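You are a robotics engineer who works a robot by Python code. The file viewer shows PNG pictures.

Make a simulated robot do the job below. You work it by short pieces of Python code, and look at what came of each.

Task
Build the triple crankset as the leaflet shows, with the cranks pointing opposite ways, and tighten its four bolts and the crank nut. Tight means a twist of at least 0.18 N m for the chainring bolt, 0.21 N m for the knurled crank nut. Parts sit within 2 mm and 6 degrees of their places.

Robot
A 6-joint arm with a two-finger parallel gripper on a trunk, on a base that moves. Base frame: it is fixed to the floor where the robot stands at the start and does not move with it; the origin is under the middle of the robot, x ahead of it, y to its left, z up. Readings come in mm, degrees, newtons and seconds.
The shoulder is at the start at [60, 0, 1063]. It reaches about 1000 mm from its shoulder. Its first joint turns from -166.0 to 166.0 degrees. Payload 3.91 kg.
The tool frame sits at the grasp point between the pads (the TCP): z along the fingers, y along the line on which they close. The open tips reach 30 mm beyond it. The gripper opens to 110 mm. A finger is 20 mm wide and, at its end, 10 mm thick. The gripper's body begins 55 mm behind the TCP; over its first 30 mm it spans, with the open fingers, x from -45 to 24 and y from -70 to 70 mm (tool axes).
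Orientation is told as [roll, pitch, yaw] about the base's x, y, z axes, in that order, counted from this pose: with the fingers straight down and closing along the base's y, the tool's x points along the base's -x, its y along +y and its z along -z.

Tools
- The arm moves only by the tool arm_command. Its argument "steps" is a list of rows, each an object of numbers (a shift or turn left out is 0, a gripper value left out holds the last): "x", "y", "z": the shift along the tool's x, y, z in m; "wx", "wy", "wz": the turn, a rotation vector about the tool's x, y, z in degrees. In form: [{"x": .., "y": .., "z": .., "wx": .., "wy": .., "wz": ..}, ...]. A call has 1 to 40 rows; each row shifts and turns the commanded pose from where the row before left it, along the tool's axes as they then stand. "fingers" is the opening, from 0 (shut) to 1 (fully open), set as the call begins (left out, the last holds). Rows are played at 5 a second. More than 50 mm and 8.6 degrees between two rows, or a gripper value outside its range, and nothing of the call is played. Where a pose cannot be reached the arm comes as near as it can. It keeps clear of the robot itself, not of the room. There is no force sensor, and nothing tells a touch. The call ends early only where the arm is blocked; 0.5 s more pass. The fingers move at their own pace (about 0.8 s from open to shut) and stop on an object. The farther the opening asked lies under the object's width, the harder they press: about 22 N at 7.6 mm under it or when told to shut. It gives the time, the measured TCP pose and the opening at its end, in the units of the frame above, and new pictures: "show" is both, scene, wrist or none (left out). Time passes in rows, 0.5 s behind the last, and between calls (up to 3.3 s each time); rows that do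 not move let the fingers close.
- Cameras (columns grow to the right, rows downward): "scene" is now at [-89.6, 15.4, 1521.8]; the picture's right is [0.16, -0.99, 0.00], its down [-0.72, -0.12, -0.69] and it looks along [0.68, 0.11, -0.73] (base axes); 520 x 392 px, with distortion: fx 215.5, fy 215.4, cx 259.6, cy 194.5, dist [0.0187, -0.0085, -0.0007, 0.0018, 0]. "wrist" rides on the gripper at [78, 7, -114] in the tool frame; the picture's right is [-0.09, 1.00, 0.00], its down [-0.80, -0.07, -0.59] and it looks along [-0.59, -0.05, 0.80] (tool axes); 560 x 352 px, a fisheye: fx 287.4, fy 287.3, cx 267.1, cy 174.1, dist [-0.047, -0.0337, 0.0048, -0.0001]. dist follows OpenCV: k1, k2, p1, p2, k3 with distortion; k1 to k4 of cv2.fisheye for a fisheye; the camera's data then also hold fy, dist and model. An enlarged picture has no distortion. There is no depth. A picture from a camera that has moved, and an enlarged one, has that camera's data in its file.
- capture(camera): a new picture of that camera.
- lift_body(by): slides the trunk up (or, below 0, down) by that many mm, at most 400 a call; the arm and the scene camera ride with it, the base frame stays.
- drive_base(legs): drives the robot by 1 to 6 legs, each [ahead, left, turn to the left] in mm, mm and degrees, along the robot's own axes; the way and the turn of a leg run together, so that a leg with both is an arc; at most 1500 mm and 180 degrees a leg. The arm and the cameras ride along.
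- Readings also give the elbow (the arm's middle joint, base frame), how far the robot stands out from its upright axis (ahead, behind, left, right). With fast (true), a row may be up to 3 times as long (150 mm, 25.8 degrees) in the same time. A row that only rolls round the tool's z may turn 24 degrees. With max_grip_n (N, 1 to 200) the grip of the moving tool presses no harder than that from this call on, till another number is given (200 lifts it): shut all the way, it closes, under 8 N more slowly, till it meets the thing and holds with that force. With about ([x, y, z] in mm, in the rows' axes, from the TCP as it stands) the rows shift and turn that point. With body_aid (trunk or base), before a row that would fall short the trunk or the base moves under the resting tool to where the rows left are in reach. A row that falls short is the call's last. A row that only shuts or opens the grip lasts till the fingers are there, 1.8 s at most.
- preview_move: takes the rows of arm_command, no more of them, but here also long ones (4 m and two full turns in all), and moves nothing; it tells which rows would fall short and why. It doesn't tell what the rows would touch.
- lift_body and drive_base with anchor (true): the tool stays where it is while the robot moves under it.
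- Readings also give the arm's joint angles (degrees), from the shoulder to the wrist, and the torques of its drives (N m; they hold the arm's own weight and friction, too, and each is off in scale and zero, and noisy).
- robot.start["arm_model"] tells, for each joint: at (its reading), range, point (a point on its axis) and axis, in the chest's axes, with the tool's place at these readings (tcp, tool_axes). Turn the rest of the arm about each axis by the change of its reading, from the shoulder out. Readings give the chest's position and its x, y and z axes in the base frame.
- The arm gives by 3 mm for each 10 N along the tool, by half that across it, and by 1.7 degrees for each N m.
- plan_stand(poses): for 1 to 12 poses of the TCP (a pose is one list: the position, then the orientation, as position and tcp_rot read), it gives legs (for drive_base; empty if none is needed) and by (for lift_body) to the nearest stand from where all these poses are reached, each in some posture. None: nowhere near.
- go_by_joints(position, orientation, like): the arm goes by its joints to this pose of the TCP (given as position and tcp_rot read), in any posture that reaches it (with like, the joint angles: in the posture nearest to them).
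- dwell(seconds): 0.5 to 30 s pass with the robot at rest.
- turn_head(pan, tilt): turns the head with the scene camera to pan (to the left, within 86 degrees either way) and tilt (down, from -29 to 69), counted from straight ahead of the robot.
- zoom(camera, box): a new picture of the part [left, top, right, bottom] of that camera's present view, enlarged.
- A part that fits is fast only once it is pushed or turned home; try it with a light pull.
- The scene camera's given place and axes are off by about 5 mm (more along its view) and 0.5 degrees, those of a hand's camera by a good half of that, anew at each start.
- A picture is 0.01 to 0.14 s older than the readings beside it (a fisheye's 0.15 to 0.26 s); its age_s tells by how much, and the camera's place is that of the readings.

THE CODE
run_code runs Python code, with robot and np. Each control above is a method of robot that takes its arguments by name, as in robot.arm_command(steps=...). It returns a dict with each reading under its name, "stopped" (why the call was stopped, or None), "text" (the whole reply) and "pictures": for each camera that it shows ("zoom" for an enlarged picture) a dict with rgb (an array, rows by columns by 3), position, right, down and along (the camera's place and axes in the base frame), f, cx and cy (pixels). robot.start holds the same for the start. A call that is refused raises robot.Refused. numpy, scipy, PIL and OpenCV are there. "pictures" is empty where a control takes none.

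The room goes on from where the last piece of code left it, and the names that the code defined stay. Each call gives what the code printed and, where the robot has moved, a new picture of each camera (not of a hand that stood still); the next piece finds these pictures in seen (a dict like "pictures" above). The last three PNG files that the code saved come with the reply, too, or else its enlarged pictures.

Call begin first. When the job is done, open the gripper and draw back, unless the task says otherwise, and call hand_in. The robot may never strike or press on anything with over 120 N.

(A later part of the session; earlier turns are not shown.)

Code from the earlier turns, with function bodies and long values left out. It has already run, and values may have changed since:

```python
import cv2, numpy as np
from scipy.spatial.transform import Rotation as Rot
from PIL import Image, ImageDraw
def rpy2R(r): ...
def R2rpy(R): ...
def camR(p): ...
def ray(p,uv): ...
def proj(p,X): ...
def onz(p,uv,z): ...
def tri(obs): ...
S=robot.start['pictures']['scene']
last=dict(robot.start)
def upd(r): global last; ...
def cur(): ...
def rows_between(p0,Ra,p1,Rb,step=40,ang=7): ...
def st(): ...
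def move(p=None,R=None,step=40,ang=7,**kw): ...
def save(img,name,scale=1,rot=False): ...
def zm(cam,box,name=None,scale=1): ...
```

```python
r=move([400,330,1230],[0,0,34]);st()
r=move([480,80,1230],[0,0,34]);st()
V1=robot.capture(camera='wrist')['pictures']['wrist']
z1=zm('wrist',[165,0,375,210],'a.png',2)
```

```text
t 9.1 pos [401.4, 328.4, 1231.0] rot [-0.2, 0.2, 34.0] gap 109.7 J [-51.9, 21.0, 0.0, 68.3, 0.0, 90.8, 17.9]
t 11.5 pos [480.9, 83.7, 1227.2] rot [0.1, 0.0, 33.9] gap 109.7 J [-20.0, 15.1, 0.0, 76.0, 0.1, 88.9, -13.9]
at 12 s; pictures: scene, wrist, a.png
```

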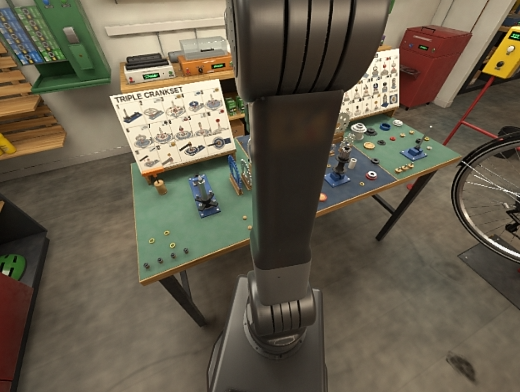

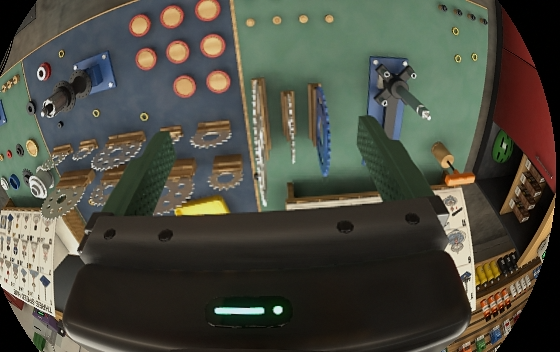

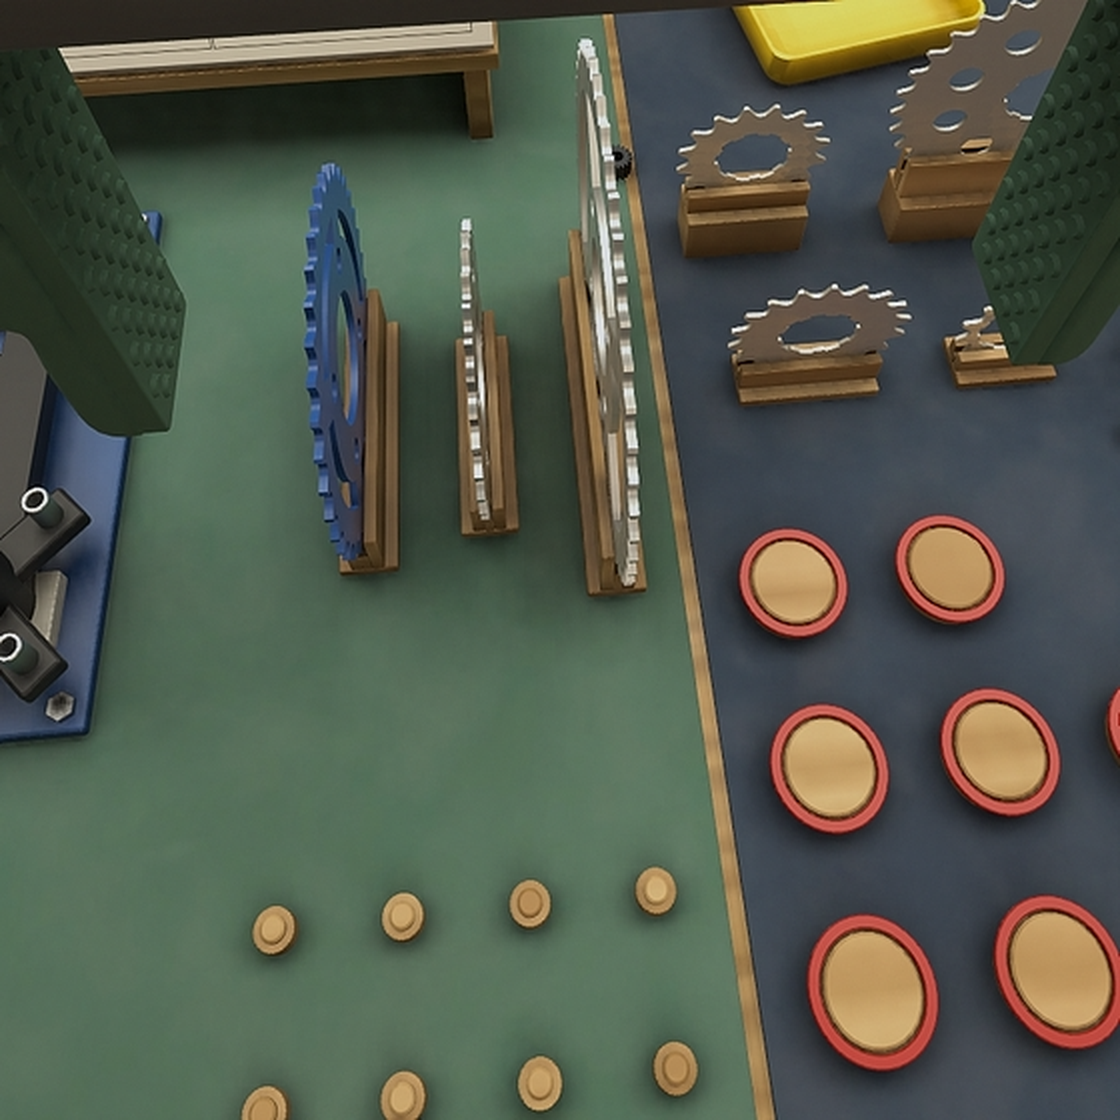

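```python
r=move([640,-130,1230],[0,0,34]);st()
V2=robot.capture(camera='wrist')['pictures']['wrist']
z2=zm('wrist',[165,0,375,210],'a.png',2)
```

```text
t 13.4 pos [636.9, -135.3, 1230.2] rot [0.4, 0.0, 33.9] gap 109.7 J [6.9, 37.7, 0.0, 43.9, 0.2, 98.5, -40.8]
at 13 s; pictures: scene, wrist, a.png
```

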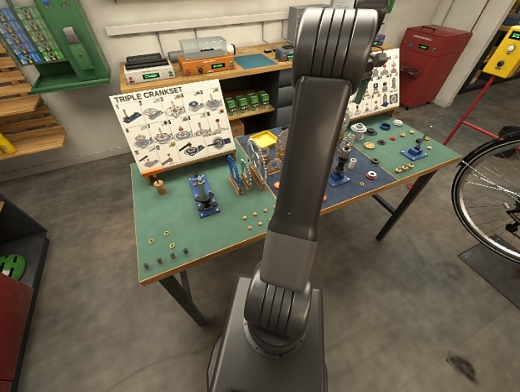

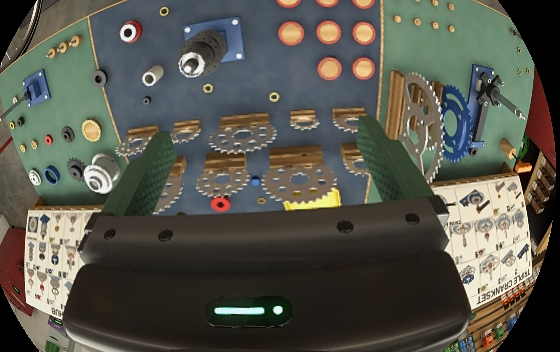

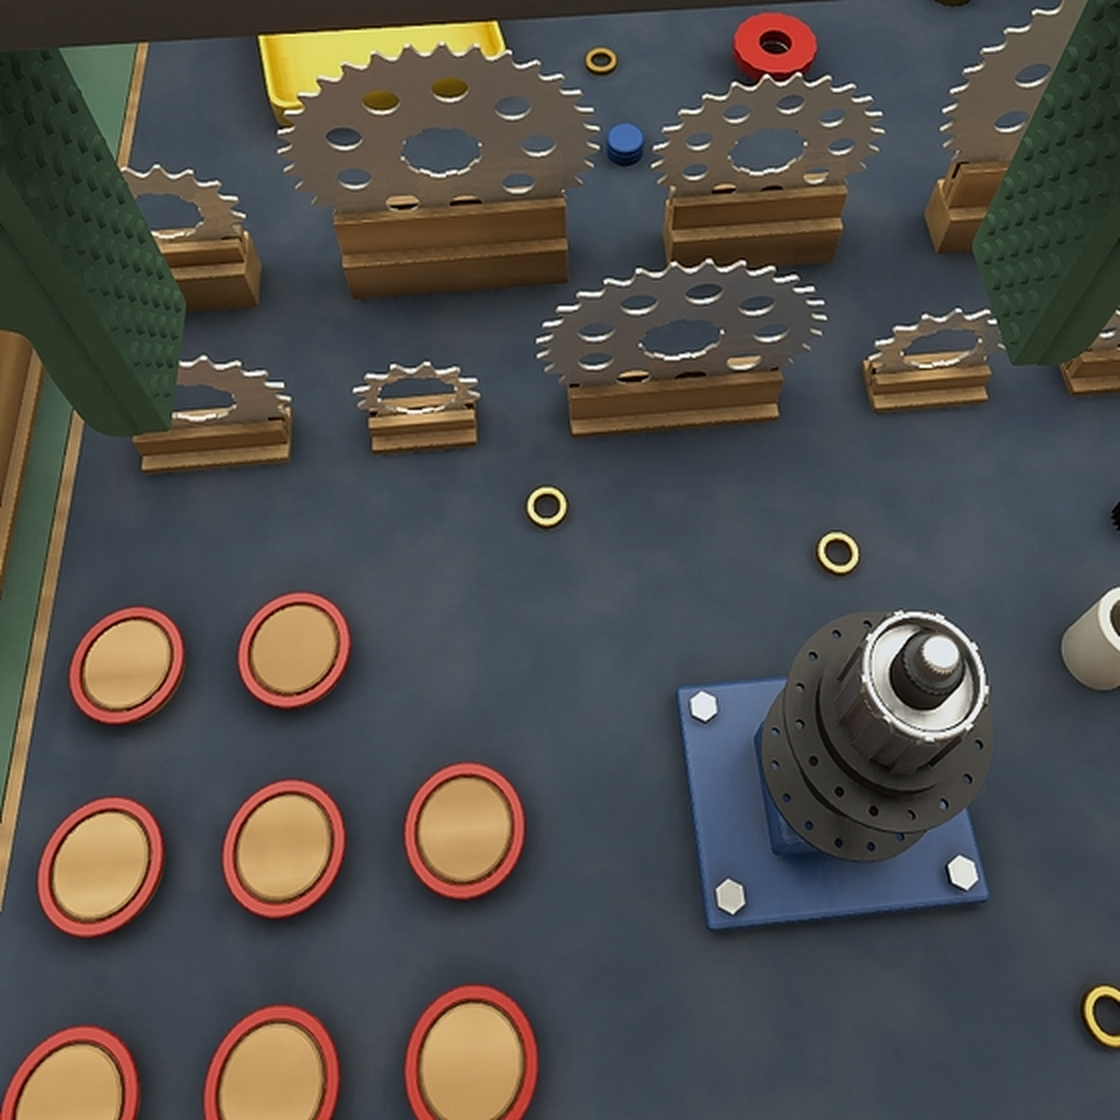

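```python
r=move([680,-200,1230],[0,-20,20]);st()
V3=robot.capture(camera='wrist')['pictures']['wrist']
z3=zm('wrist',[165,0,375,210],'a.png',2)
z4=zm('wrist',[40,40,200,200],'b.png',2)
```

```text
t 14.7 pos [682.7, -196.3, 1228.7] rot [0.0, -20.1, 20.1] gap 109.7 J [15.4, 38.3, 0.0, 43.1, 11.6, 82.1, -35.5]
at 15 s; pictures: scene, wrist, a.png, b.png
```

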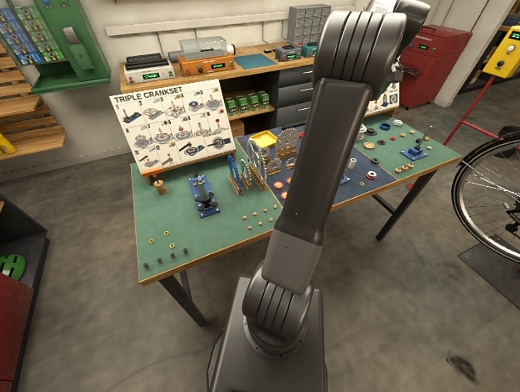

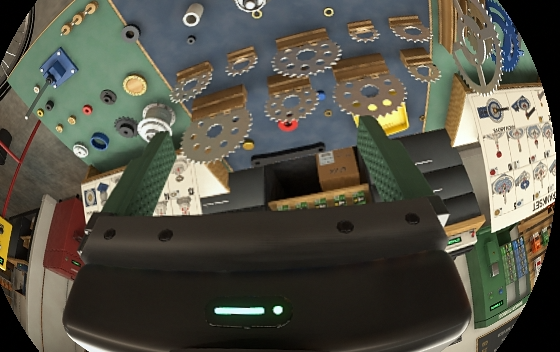

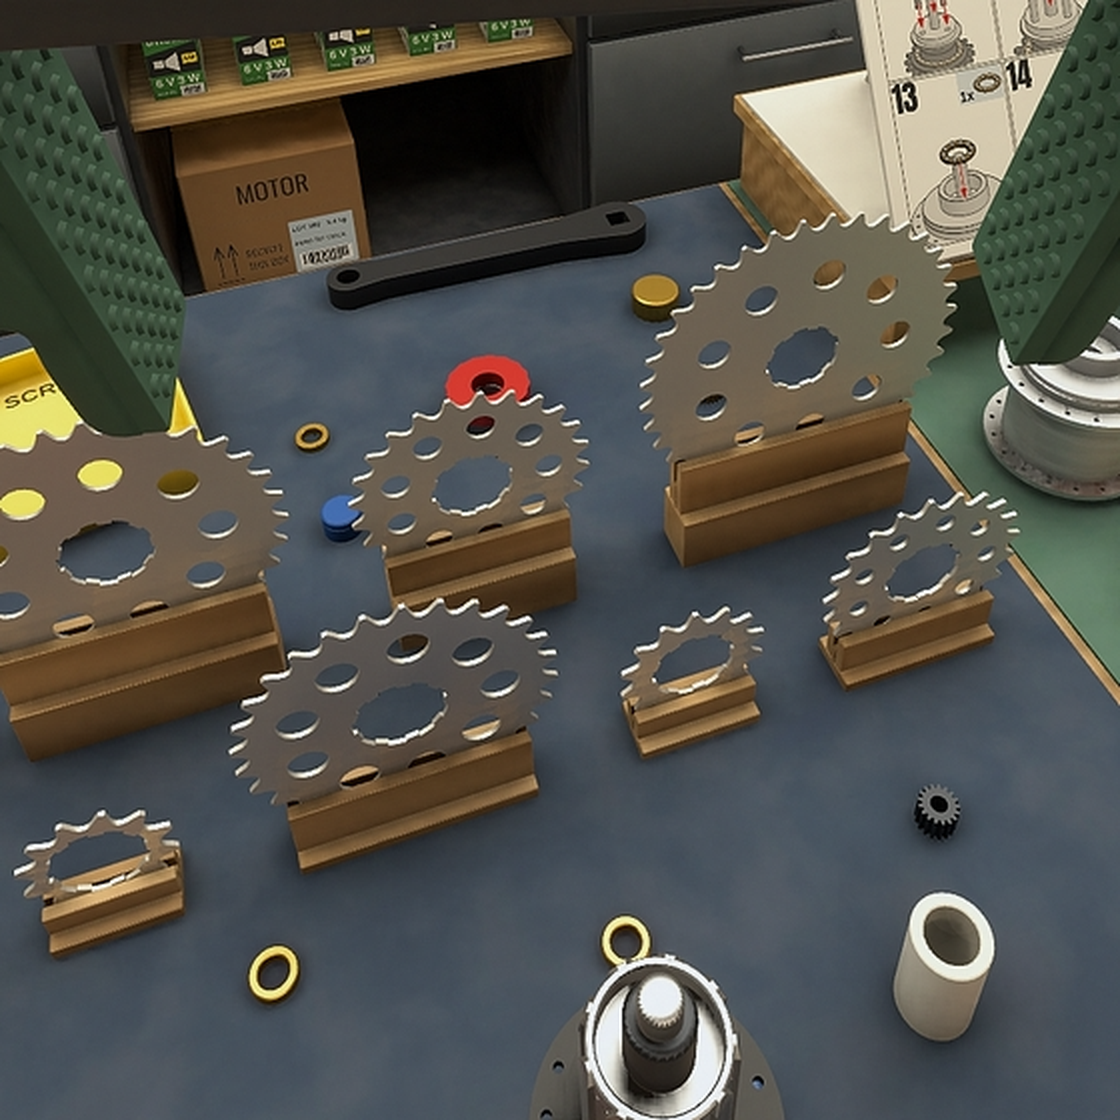

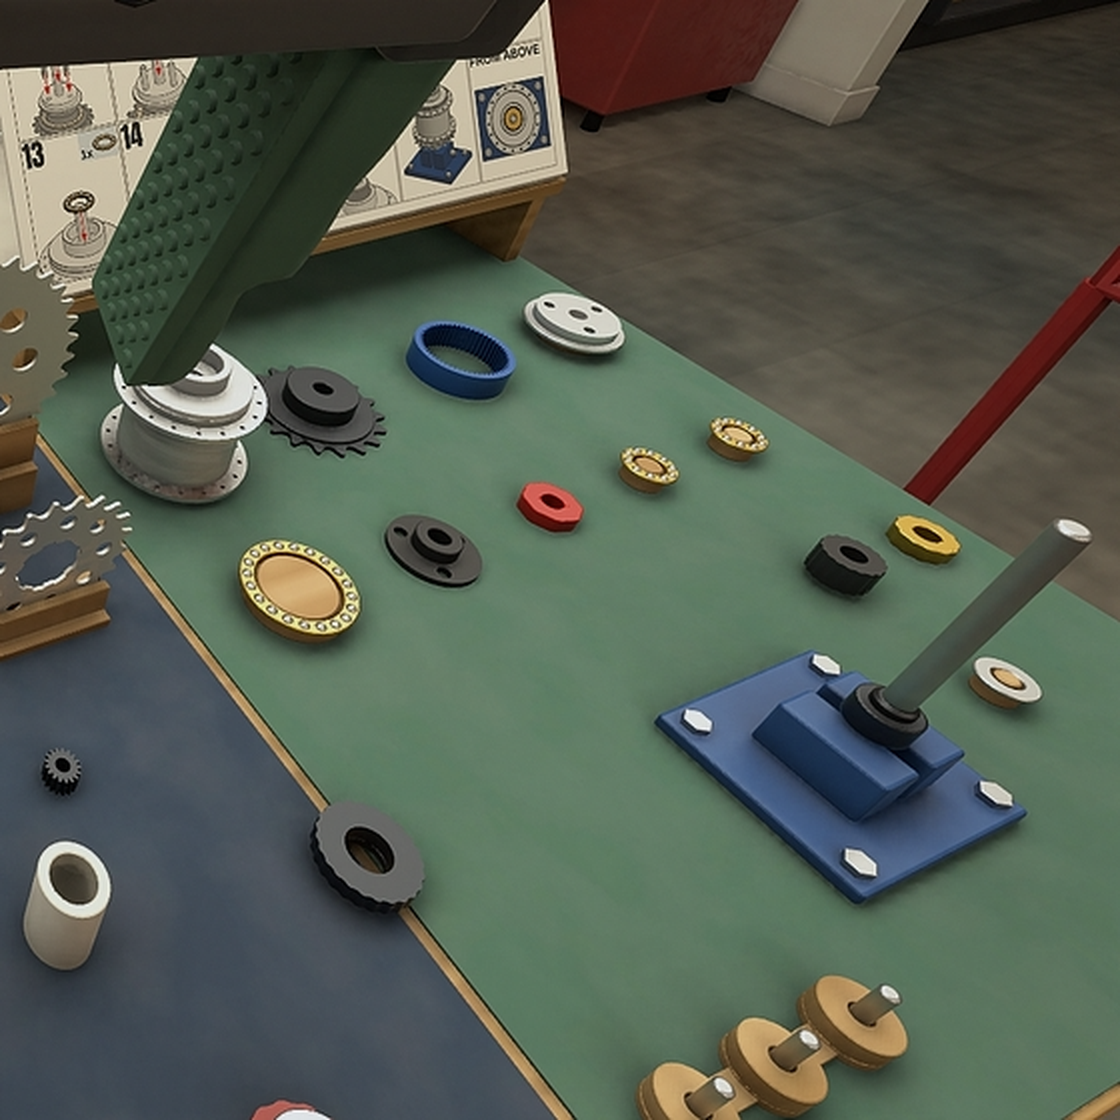

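```python
TH=np.radians(33.9)
def uv2xy(u,v,z=None):
    p=np.array([u*np.cos(TH)-v*np.sin(TH),u*np.sin(TH)+v*np.cos(TH)])
    return p if z is None else np.r_[p,z]
def xy2uv(p):
    p=np.array(p,float);q=p.copy()
    q[...,0]=p[...,0]*np.cos(TH)+p[...,1]*np.sin(TH);q[...,1]=-p[...,0]*np.sin(TH)+p[...,1]*np.cos(TH);return q
# triangulate spacers
print(xy2uv(tri([(V2,(274,97)),(V3,(329,12)),(V1,(144,117))])[0]),tri([(V2,(274,97)),(V3,(329,12)),(V1,(144,117))]))
def zp(uv,scale=2,n=560): return ((n*scale-uv[0])/scale-0.5,(n*scale-uv[1])/scale-0.5)
for a,b in [((547,506),(273,973)),((838,552),(626,941)),((601,60),(311,437))]:
    X,e=tri([(z2,zp(a)),(z3,zp(b))]);print(xy2uv(X),e)
def ortho(p,u0,u1,v0,v1,z,res=1.0):
    U,V=np.meshgrid(np.arange(u1,u0,-res),np.arange(v1,v0,-res),indexing='ij')
    X=np.stack([U*np.cos(TH)-V*np.sin(TH),U*np.sin(TH)+V*np.cos(TH),np.full(U.shape,float(z))],-1)
    q=proj(p,X.reshape(-1,3)).reshape(*U.shape,2).astype(np.float32)
    return cv2.remap(p['rgb'],q[...,0],q[...,1],cv2.INTER_CUBIC)
def grid(img,u1,v1,res,step=100):
    im=Image.fromarray(img);d=ImageDraw.Draw(im)
    H,Wd=img.shape[:2]
    for u in np.arange(np.floor(u1/step)*step,u1-H*res,-step):
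        y=(u1-u)/res;d.line([(0,y),(Wd,y)],fill=(255,255,0),width=1);d.text((2,y),'u%g'%u,fill=(255,255,255))
    for v in np.arange(np.floor(v1/step)*step,v1-Wd*res,-step):
        x=(v1-v)/res;d.line([(x,0),(x,H)],fill=(255,255,0),width=1);d.text((x+2,2),'v%g'%v,fill=(255,255,255))
    return np.array(im)
save(grid(ortho(S,250,1100,-1400,400,845,1.3),1100,400,1.3),'a.png')
save(grid(ortho(V3,250,1100,-1400,400,845,1.3),1100,400,1.3),'b.png')
save(grid(ortho(seen['scene'],250,1100,-1400,400,845,1.3),1100,400,1.3),'c.png')
```

```text
[ 569.28 -460.58  846.18] (array([729.4 , -64.77, 846.18]), [np.float64(3.49), np.float64(6.24), np.float64(3.51)])
[ 548.44 -463.92  898.04] [np.float64(2.8), np.float64(2.8)]
[ 520.59 -570.51  898.65] [np.float64(2.56), np.float64(2.56)]
[ 772.6  -507.59  899.05] [np.float64(3.25), np.float64(3.25)]
at 15 s; pictures: a.png, b.png, c.png
```

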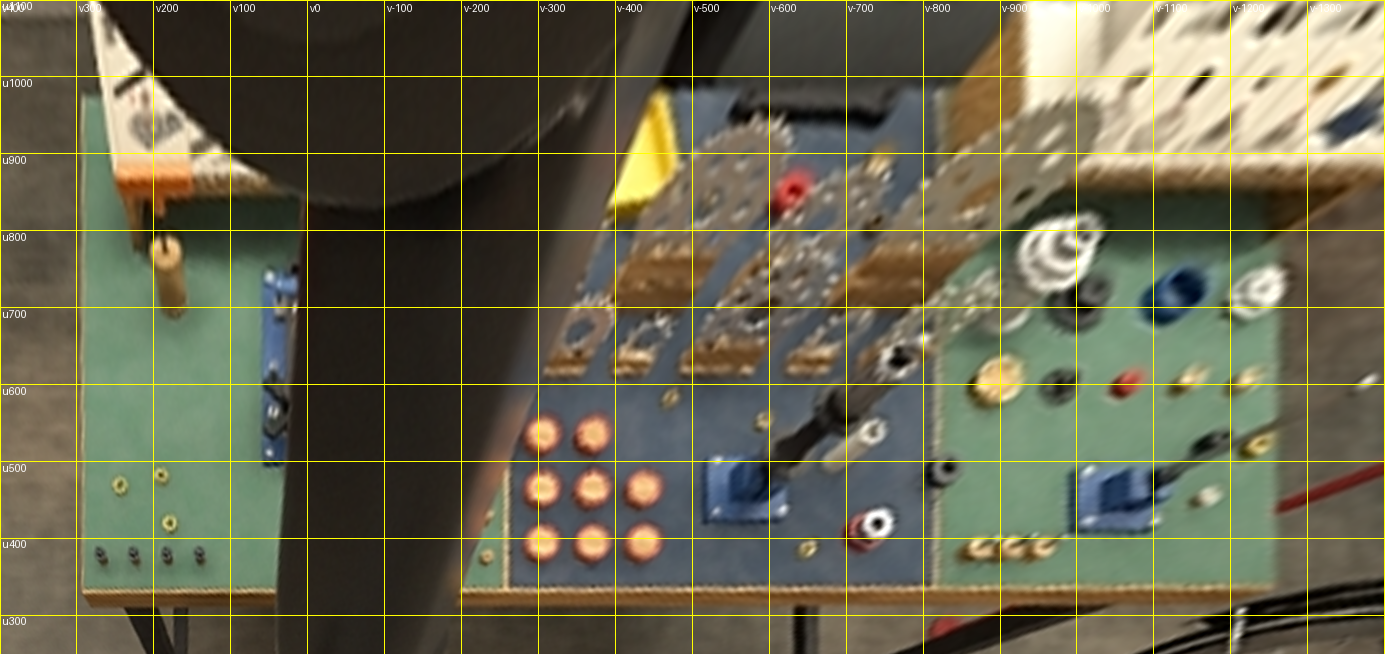

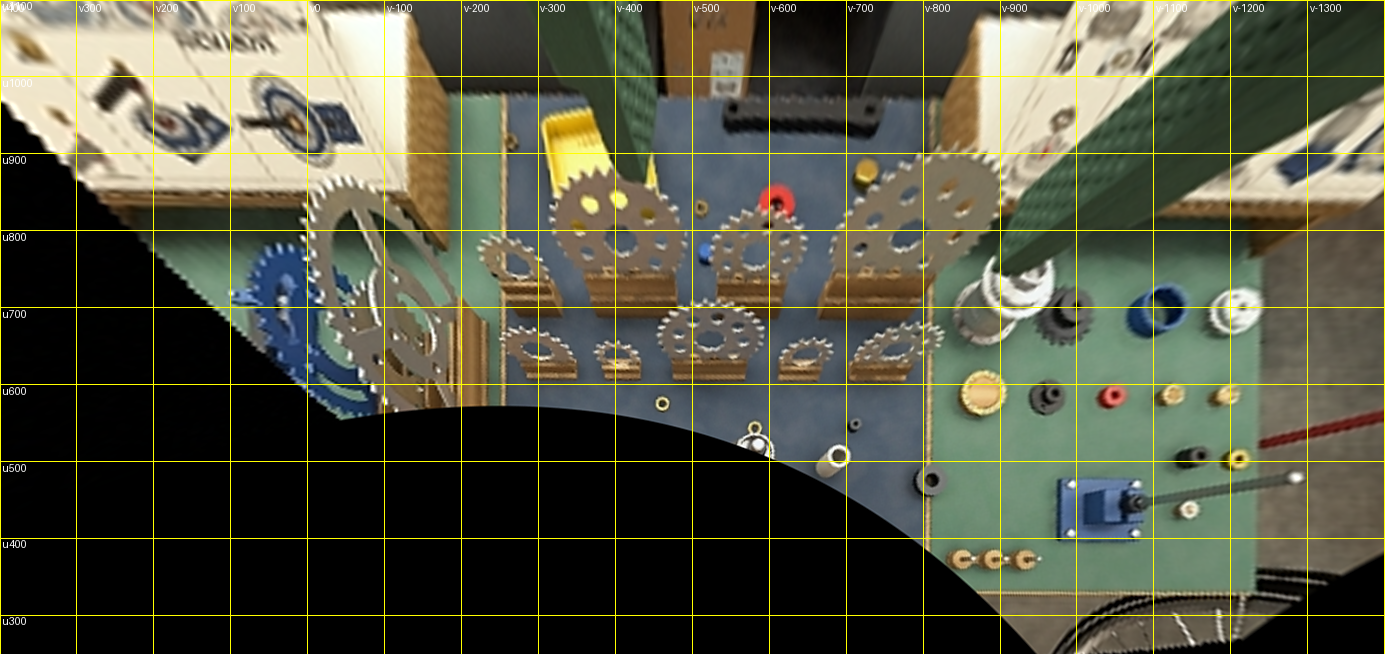

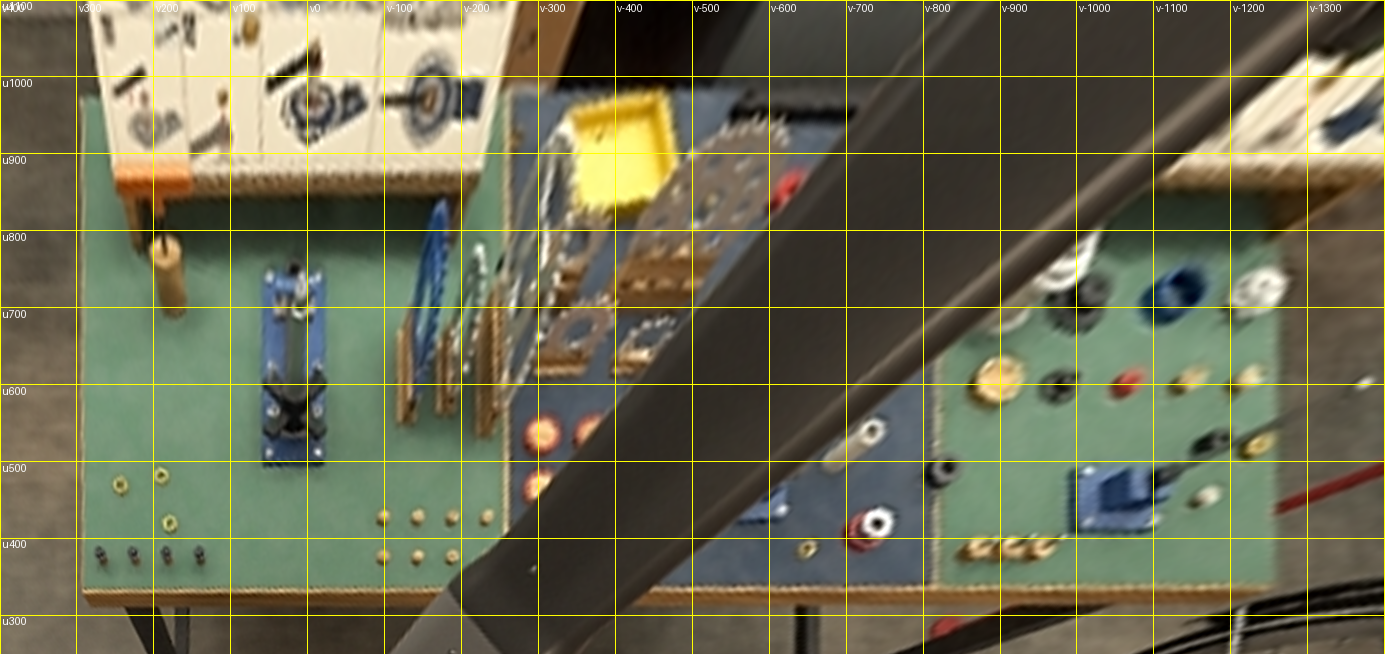

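```python
import time
def row(**k): return {a:float(b) for a,b in k.items()}
for i in range(3):
    r=upd(robot.arm_command(steps=[row(x=0)]));st()
for i in range(3):
    r=upd(robot.arm_command(steps=[row(x=0.02)]));st();print(r['chest position'],r['joint torques'])
    r=upd(robot.arm_command(steps=[row(x=-0.02)]));st();print(r['chest position'],r['joint torques'])
print(r.keys())
```

```text
t 15.7 pos [681.3, -195.3, 1229.4] rot [-0.1, -20.0, 20.3] gap 109.7 J [15.3, 38.1, 0.0, 43.4, 11.5, 82.0, -35.5]
t 15.9 pos [681.5, -195.4, 1229.4] rot [-0.1, -20.0, 20.3] gap 109.7 J [15.3, 38.1, 0.0, 43.4, 11.5, 82.0, -35.5]
t 16.2 pos [681.5, -195.4, 1229.4] rot [-0.1, -20.0, 20.3] gap 109.7 J [15.3, 38.1, 0.0, 43.4, 11.5, 82.0, -35.5]
t 16.9 pos [663.9, -201.3, 1220.9] rot [-0.2, -20.0, 20.2] gap 109.7 J [16.4, 36.1, 0.0, 47.7, 11.9, 79.9, -37.0]
[1.0, 0.4, 1062.9] [-0.88, -20.92, 0.32, -10.44, -0.54, -0.27, -0.06]
t 17.5 pos [681.5, -193.5, 1230.0] rot [-0.2, -20.0, 20.2] gap 109.7 J [15.3, 38.0, 0.0, 43.3, 11.4, 82.1, -35.4]
[1.4, 0.5, 1062.9] [-0.05, -21.79, 0.26, -10.23, -0.36, -0.44, -0.14]
t 18.1 pos [663.4, -200.8, 1225.6] rot [-0.1, -20.1, 20.2] gap 109.7 J [16.4, 36.0, 0.0, 47.6, 11.9, 80.2, -36.9]
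[1.0, 0.4, 1062.9] [-1.0, -20.36, 0.3, -10.4, -0.52, -0.35, -0.06]
t 18.8 pos [682.4, -195.4, 1230.6] rot [0.0, -19.9, 20.1] gap 109.7 J [15.3, 38.1, 0.0, 43.2, 11.4, 82.2, -35.4]
[1.4, 0.5, 1062.9] [-0.17, -21.9, 0.32, -10.2, -0.36, -0.43, -0.14]
t 19.4 pos [662.7, -200.1, 1223.7] rot [-0.1, -20.0, 20.2] gap 109.7 J [16.4, 35.9, 0.0, 47.9, 11.9, 80.0, -37.0]
[0.9, 0.4, 1062.9] [-1.06, -20.72, 0.32, -10.44, -0.52, -0.28, -0.07]
t 20.1 pos [681.2, -193.9, 1230.7] rot [-0.1, -20.2, 20.2] gap 109.7 J [15.3, 37.7, 0.0, 43.9, 11.6, 81.6, -35.5]
[1.0, 0.5, 1062.9] [-0.17, -21.46, 0.45, -10.29, -0.38, -0.41, -0.13]
dict_keys(['stopped', 'text', 'clock', 'position', 'tcp_rot', 'finger_gap', 'joint angles', 'joint torques', 'elbow', "joints allow a turn about the tool's z of", 'trunk travel left (down, up)', 'robot x, y, heading', 'stands out', 'chest position', 'chest axes', 'head pan, tilt', 'pictures'])
at 20 s; pictures: scene, wrist
```

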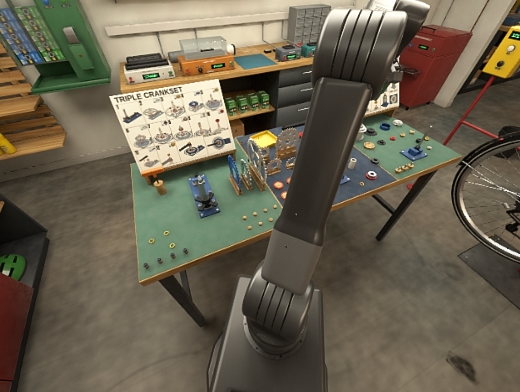

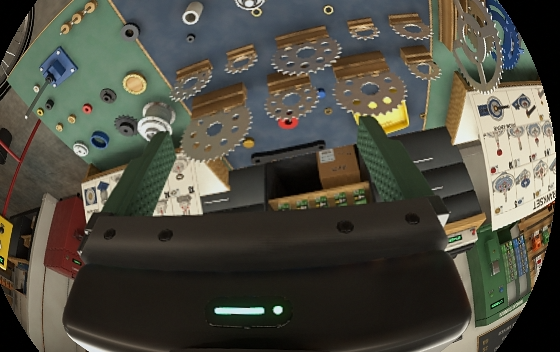

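```python
# work in table frame (u,v,z); yaw counted from the table's u axis
RT=Rot.from_euler('z',TH).as_matrix()   # table -> base
def T_of(p,R):
    T=np.eye(4);T[:3,:3]=R;T[:3,3]=p;return T
def inv(T): return T_of(-T[:3,:3].T@T[:3,3],T[:3,:3].T)
def meas(r=None):
    r=r or last
    return T_of(RT.T@np.array(r['position'],float),RT.T@rpy2R(r['tcp_rot']))
Tc=T_of(RT.T@np.array([681.7,-194.8,1230.]),RT.T@rpy2R([-0.1,-20.0,20.2]))
LOG=[]
def rv(R): return np.degrees(Rot.from_matrix(R).as_rotvec())
def Rv(w): return Rot.from_rotvec(np.radians(np.array(w,float))).as_matrix()
def apply_rows(T,rows):
    T=T.copy()
    for w in rows:
        T=T@T_of(np.array([w.get(k,0) for k in 'xyz'])*1000,Rv([w.get(k,0) for k in('wx','wy','wz')]))
    return T
def st():
    M=meas()
    print('t%.0f'%last['clock'],'cmd',Tc[:3,3],R2rpy(Tc[:3,:3]),'| meas-cmd',M[:3,3]-Tc[:3,3],rv(M[:3,:3]@Tc[:3,:3].T),'gap',last['finger_gap'],'J',last['joint angles'])
class Halt(Exception): pass
def play(rows,**kw):
    global Tc
    while rows:
        r=upd(robot.arm_command(steps=rows[:40],**kw)); Tc=apply_rows(Tc,rows[:40]); rows=rows[40:]
        LOG.append((Tc.copy(),meas(),r['joint angles'],r['joint torques'],r['finger_gap']))
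        if r.get('stopped'):
            print(r['text']);st();raise Halt(r['stopped'])
    return r
def asR(R): return rpy2R(R) if np.ndim(R)==1 else np.array(R)
def path_rows(wps,T0=None,step=40,ang=7):
    T=(Tc if T0 is None else T0).copy();rows=[]
    for w in wps:
        p,R=w[0],w[1]
        p=T[:3,3] if p is None else np.array(p,float);R=T[:3,:3] if R is None else asR(R)
        rr=rows_between(T[:3,3],T[:3,:3],p,R,w[2] if len(w)>2 else step,w[3] if len(w)>3 else ang)
        rows+=rr;T=apply_rows(T,rr)
    return rows
def go(p=None,R=None,step=40,ang=7,**kw): return play(path_rows([(p,R)],step=step,ang=ang),**kw)
def gop(wps,step=40,ang=7,**kw): return play(path_rows(wps,step=step,ang=ang),**kw)
def pv(wps):
    print(robot.preview_move(steps=path_rows(wps,step=400,ang=45))['text'])
def rel(d,**kw): return go(Tc[:3,3]+np.array(d,float),**kw)
gop([([500,-400,1230],[0,0,0]),([520,15,1230],[0,0,0]),([560,15,1120],[0,0,0])]);st()
r=upd(robot.dwell(seconds=0.5));st()
w=robot.capture(camera='wrist')['pictures']['wrist'];z=zm('wrist',[200,0,340,140],'a.png',2)
for p in (w,z): print({a:b for a,b in p.items() if a!='rgb'})
```

```text
t25 cmd [ 560.   15. 1120.] [-0.  0. -0.] | meas-cmd [ 0.08 -2.32 -0.6 ] [-0.2 -0.2 -0.1] gap 109.7 J [-46.4, 29.6, 0.0, 74.6, -0.2, 75.7, 12.7]
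t25 cmd [ 560.   15. 1120.] [-0.  0. -0.] | meas-cmd [ 0.13 -2.24 -0.5 ] [-0.2 -0.2 -0.1] gap 109.7 J [-46.4, 29.6, 0.0, 74.6, -0.2, 75.7, 12.7]
{'position': array([ 389.4,  284.6, 1232.8]), 'right': array([-0.48,  0.88, -0.  ]), 'down': array([0.7 , 0.39, 0.6 ]), 'along': array([ 0.52,  0.28, -0.8 ]), 'f': 287.4, 'cx': 267.1, 'cy': 174.1, 'fy': 287.3, 'dist': array([-0.05, -0.03,  0.  , -0.  ]), 'model': 'fisheye', 'age_s': 0.222}
{'position': array([ 389.4,  284.6, 1232.8]), 'right': array([-0.48,  0.88, -0.  ]), 'down': array([0.7 , 0.39, 0.6 ]), 'along': array([ 0.52,  0.28, -0.8 ]), 'f': 902.5, 'cx': 268.0, 'cy': 667.4, 'age_s': 0.222}
at 25 s; pictures: scene, wrist, a.png
```

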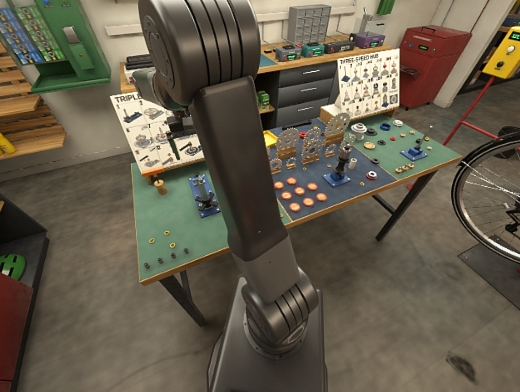

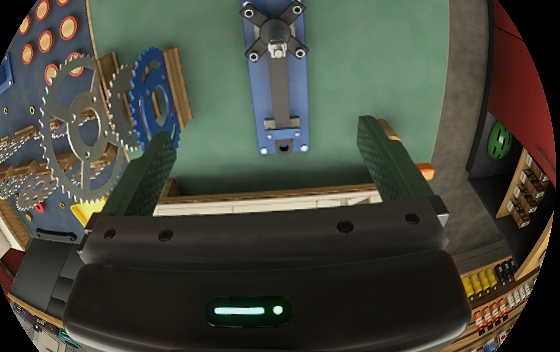

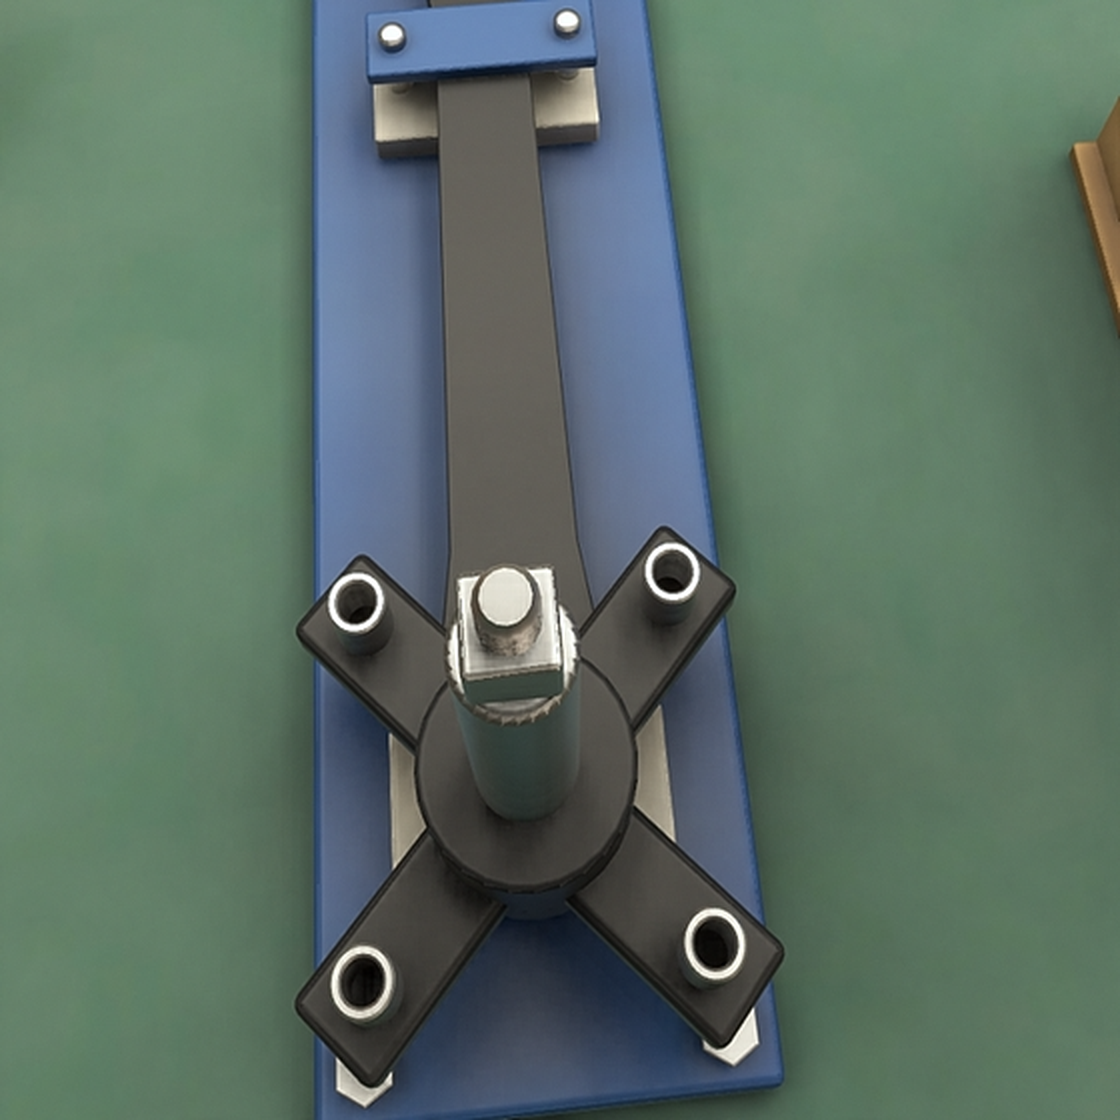

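```python
def camT(p): return T_of(RT.T@np.array(p['position'],float),RT.T@camR(p))
XC0=inv(meas())@camT(w);print(XC0[:3,3]);print(np.round(XC0[:3,:3].T,4).tolist())
XC=XC0.copy()
KW=np.array([[287.4,0,267.1],[0,287.3,174.1],[0,0,1.]]);DW=np.array([-0.047,-0.0337,0.0048,-0.0001])
DT=np.eye(4)   # correction of commanded -> true pose (world side)
def est(): return DT@Tc
class View:
    def __init__(s,p,cam='wrist'):
        s.rgb=p['rgb'];s.f=p['f'];s.cx=p['cx'];s.cy=p['cy'];s.fish=p.get('model')=='fisheye';s.cam=cam
        s.Tc=Tc.copy();s.Tm=meas();s.Tread=camT(p);s.J=last['joint angles'];s.gap=last['finger_gap']
        s.T=est()@XC if cam=='wrist' else camT(p)
    def pc(s,c):
        c=np.array(c,float).reshape(-1,3)
        if s.fish: return cv2.fisheye.projectPoints(c.reshape(-1,1,3),np.zeros(3),np.zeros(3),KW,DW)[0].reshape(-1,2)
        return c[:,:2]/c[:,2:]*s.f+[s.cx,s.cy]
    def proj(s,X):
        X=np.array(X,float);q=s.pc((X.reshape(-1,3)-s.T[:3,3])@s.T[:3,:3]);return q.reshape(X.shape[:-1]+(2,))
    def rc(s,uv):
        uv=np.array(uv,float);a=uv.reshape(-1,2)
        n=cv2.fisheye.undistortPoints(a.reshape(-1,1,2),KW,DW).reshape(-1,2) if s.fish else (a-[s.cx,s.cy])/s.f
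        d=np.c_[n,np.ones(len(n))];d/=np.linalg.norm(d,axis=1)[:,None];return d.reshape(uv.shape[:-1]+(3,))
    def ray(s,uv): return s.rc(uv)@s.T[:3,:3].T
    def onz(s,uv,z):
        d=s.ray(uv);o=s.T[:3,3];return o+d*((z-o[2])/d[...,2:3])
    def onplane(s,uv,p0,n):
        d=s.ray(uv);o=s.T[:3,3];return o+d*(np.dot(np.array(p0)-o,n)/(d@n))[...,None]
    def sample(s,X,img=None):
        q=s.proj(X).astype(np.float32);img=s.rgb if img is None else img
        return cv2.remap(img,q[...,0],q[...,1],cv2.INTER_CUBIC,borderMode=cv2.BORDER_CONSTANT)
    def px(s,uv,scale=2):   # from shown (turned, scaled) picture to raw pixel
        uv=np.array(uv,float);H,Wd=s.rgb.shape[:2]
        return (np.array([Wd,H])*scale-uv)/scale-0.5 if s.cam=='wrist' else uv/scale-0.5
    def show(s,name,scale=2,pts=None,curves=None):
        H,Wd=s.rgb.shape[:2]
        im=Image.fromarray(s.rgb).resize((int(Wd*scale),int(H*scale)),Image.LANCZOS);d=ImageDraw.Draw(im)
        if pts is not None:
            for q in (s.proj(np.array(pts,float).reshape(-1,3))+0.5)*scale:
                d.line([(q[0]-6,q[1]),(q[0]+6,q[1])],fill=(255,0,0));d.line([(q[0],q[1]-6),(q[0],q[1]+6)],fill=(255,0,0))
        for c in (curves or []):
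            q=(s.proj(np.array(c,float))+0.5)*scale;d.line([tuple(a) for a in q],fill=(255,0,255),width=1)
        if s.cam=='wrist': im=im.rotate(180)
        im.save(name)
def circ(c,r,R=np.eye(3),n=72):
    a=np.linspace(0,2*np.pi,n+1);return np.array(c,float)+np.c_[r*np.cos(a),r*np.sin(a),0*a]@R.T
def zbox(box,cam='wrist'): return View(robot.zoom(camera=cam,box=[float(b) for b in box])['pictures']['zoom'],cam)
def wview(): return View(robot.capture(camera='wrist')['pictures']['wrist'])
def fpx(X,T=None):
    T=est()@XC if T is None else T
    c=(np.array(X,float).reshape(-1,3)-T[:3,3])@T[:3,:3]
    return cv2.fisheye.projectPoints(c.reshape(-1,1,3),np.zeros(3),np.zeros(3),KW,DW)[0].reshape(-1,2),c
def look(X,s,T=None):
    q,c=fpx(X,T);h=s/np.linalg.norm(c[0])*287;q=q[0]
    box=[max(0,q[0]-h),max(0,q[1]-h),min(560,q[0]+h),min(352,q[1]+h)]
    if box[2]-box[0]<4 or box[3]-box[1]<4: return None
    return zbox(box)
def slook(X,s):
    p=robot.capture(camera='scene')['pictures']['scene'];Xb=RT@np.array(X,float)
    q=proj(p,Xb);h=s/np.linalg.norm(Xb-p['position'])*215
    return zbox([max(0,q[0]-h),max(0,q[1]-h),min(520,q[0]+h),min(392,q[1]+h)],'scene')
def tri(obs):
    A=np.zeros((3,3));b=np.zeros(3)
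    for v,uv in obs:
        d=v.ray(uv);M=np.eye(3)-np.outer(d,d);A+=M;b+=M@v.T[:3,3]
    X=np.linalg.solve(A,b)
    return X,np.array([np.linalg.norm(np.cross(X-v.T[:3,3],v.ray(uv))) for v,uv in obs])
A0=zbox([200,0,340,140])
go([440,15,1060],[0,0,0]);upd(robot.dwell(seconds=0.5));st()
A1=look([545,15,920],90);A1.show('a.png')
```

```text
[  77.81    5.74 -113.59]
[[-0.0906, 0.9959, -0.0004], [-0.8026, -0.0732, -0.592], [-0.5896, -0.0533, 0.8059]]
t27 cmd [ 440.   15. 1060.] [-0.  0. -0.] | meas-cmd [-1.52 -2.18 -2.3 ] [-0.2 -0.2 -0.1] gap 109.7 J [-50.3, 19.7, 0.0, 100.0, -0.2, 60.2, 16.7]
at 27 s; pictures: scene, wrist, a.png
```

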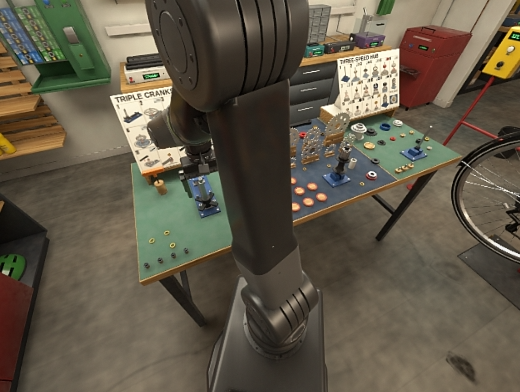

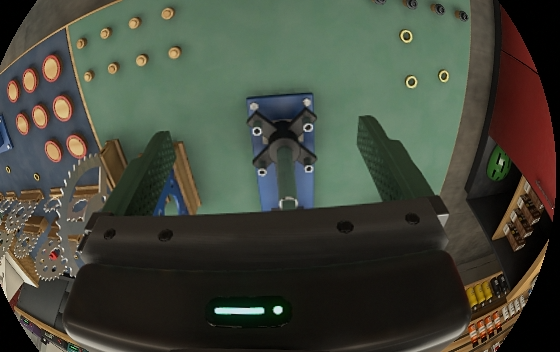

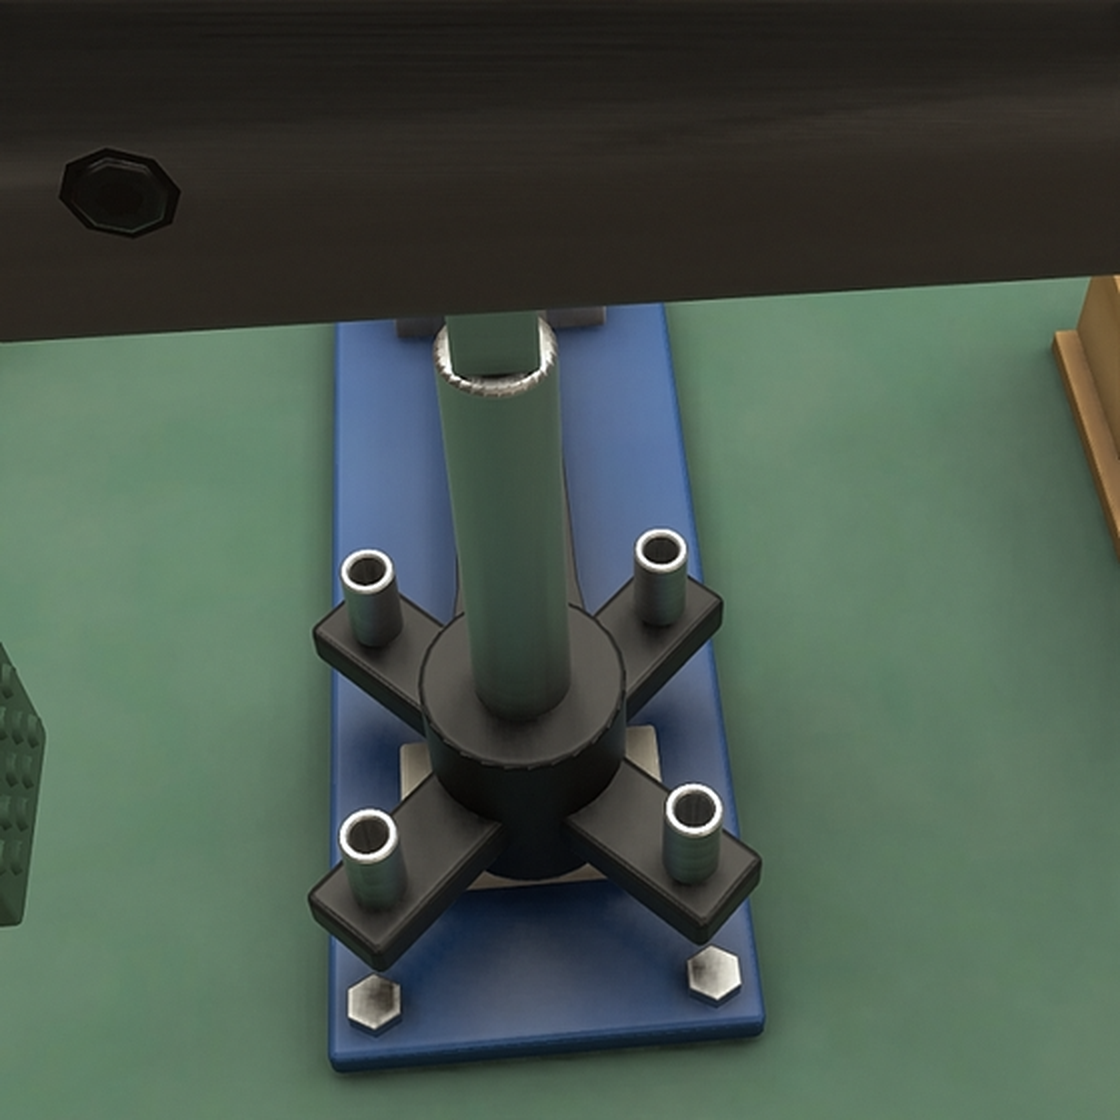

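```python
def s2(v,uv): return (v,v.px(uv))
for nm,a,b in [('FL',(364,985),(369,834)),('FR',(715,946),(694,808)),('BL',(356,600),(367,570)),('BR',(672,571),(660,550)),('hub',(526,775),(523,682)),('shoulder',(513,655),(495,352)),('armFLcorner',(297,1003),(311,893))]:
    print(nm,tri([s2(A0,a),s2(A1,b)]))
for v in (A0,A1):
    for T in (v.Tm,v.Tc):
        D=inv(T)@v.Tread;print(D[:3,3],rv(D[:3,:3]@XC0[:3,:3].T))
for i in range(6):
    rel([10*(-1)**i,0,0]);upd(robot.dwell(seconds=0.5));v=wview()
    D=inv(v.Tm)@v.Tread;E=inv(v.Tc)@v.Tread;print(D[:3,3],rv(D[:3,:3]@XC0[:3,:3].T),'|',E[:3,3],rv(E[:3,:3]@XC0[:3,:3].T),'|',(inv(v.Tc)@v.Tm)[:3,3])
```

```text
FL (array([500.23,  51.56, 909.4 ]), array([0.58, 0.58]))
FR (array([500.32,  -1.48, 909.03]), array([0.62, 0.62]))
BL (array([554.69,  52.02, 907.02]), array([0.67, 0.67]))
BR (array([554.44,  -1.44, 906.82]), array([0.53, 0.53]))
hub (array([525.43,  25.21, 911.7 ]), array([0.75, 0.75]))
shoulder (array([527.71,  24.74, 992.33]), array([0.55, 0.55]))
armFLcorner (array([499.88,  63.8 , 890.4 ]), array([0.75, 0.75]))
[  77.81    5.74 -113.59] [0. 0. 0.]
[  78.06    4.04 -112.8 ] [ 0.2 -0.2  0.1]
[  76.33    7.41 -113.09] [ 0.04 -0.01  0.01]
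[  78.23    5.75 -110.5 ] [ 0.24 -0.21  0.11]
[  76.28    6.05 -112.19] [-0.06 -0.05 -0.05] | [  76.94    5.16 -109.5 ] [ 0.14 -0.25  0.05] | [ 0.28 -1.42  2.4 ]
[  77.77    7.77 -113.8 ] [ 0.07 -0.07  0.04] | [  78.17    6.56 -111.  ] [ 0.27 -0.27  0.14] | [ 0.02 -1.75  2.5 ]
[  77.97    6.57 -114.2 ] [-0.   -0.05 -0.07] | [  78.64    4.25 -112.1 ] [ 0.2  -0.25  0.03] | [ 0.28 -2.86  1.8 ]
[  77.86    6.39 -112.2 ] [ 0.03 -0.03 -0.08] | [  78.81    5.06 -110.8 ] [ 0.23 -0.23  0.02] | [ 0.57 -1.85  1.1 ]
[  77.89    7.97 -112.9 ] [ 0.03 -0.02 -0.04] | [  78.85    5.72 -110.7 ] [ 0.23 -0.22  0.06] | [ 0.59 -2.78  1.9 ]
[  77.58    6.44 -113.69] [-0.04 -0.1  -0.17] | [  77.43    4.61 -110.7 ] [ 0.16 -0.3  -0.07] | [-0.54 -2.36  2.7 ]
at 34 s; pictures: scene, wrist
```

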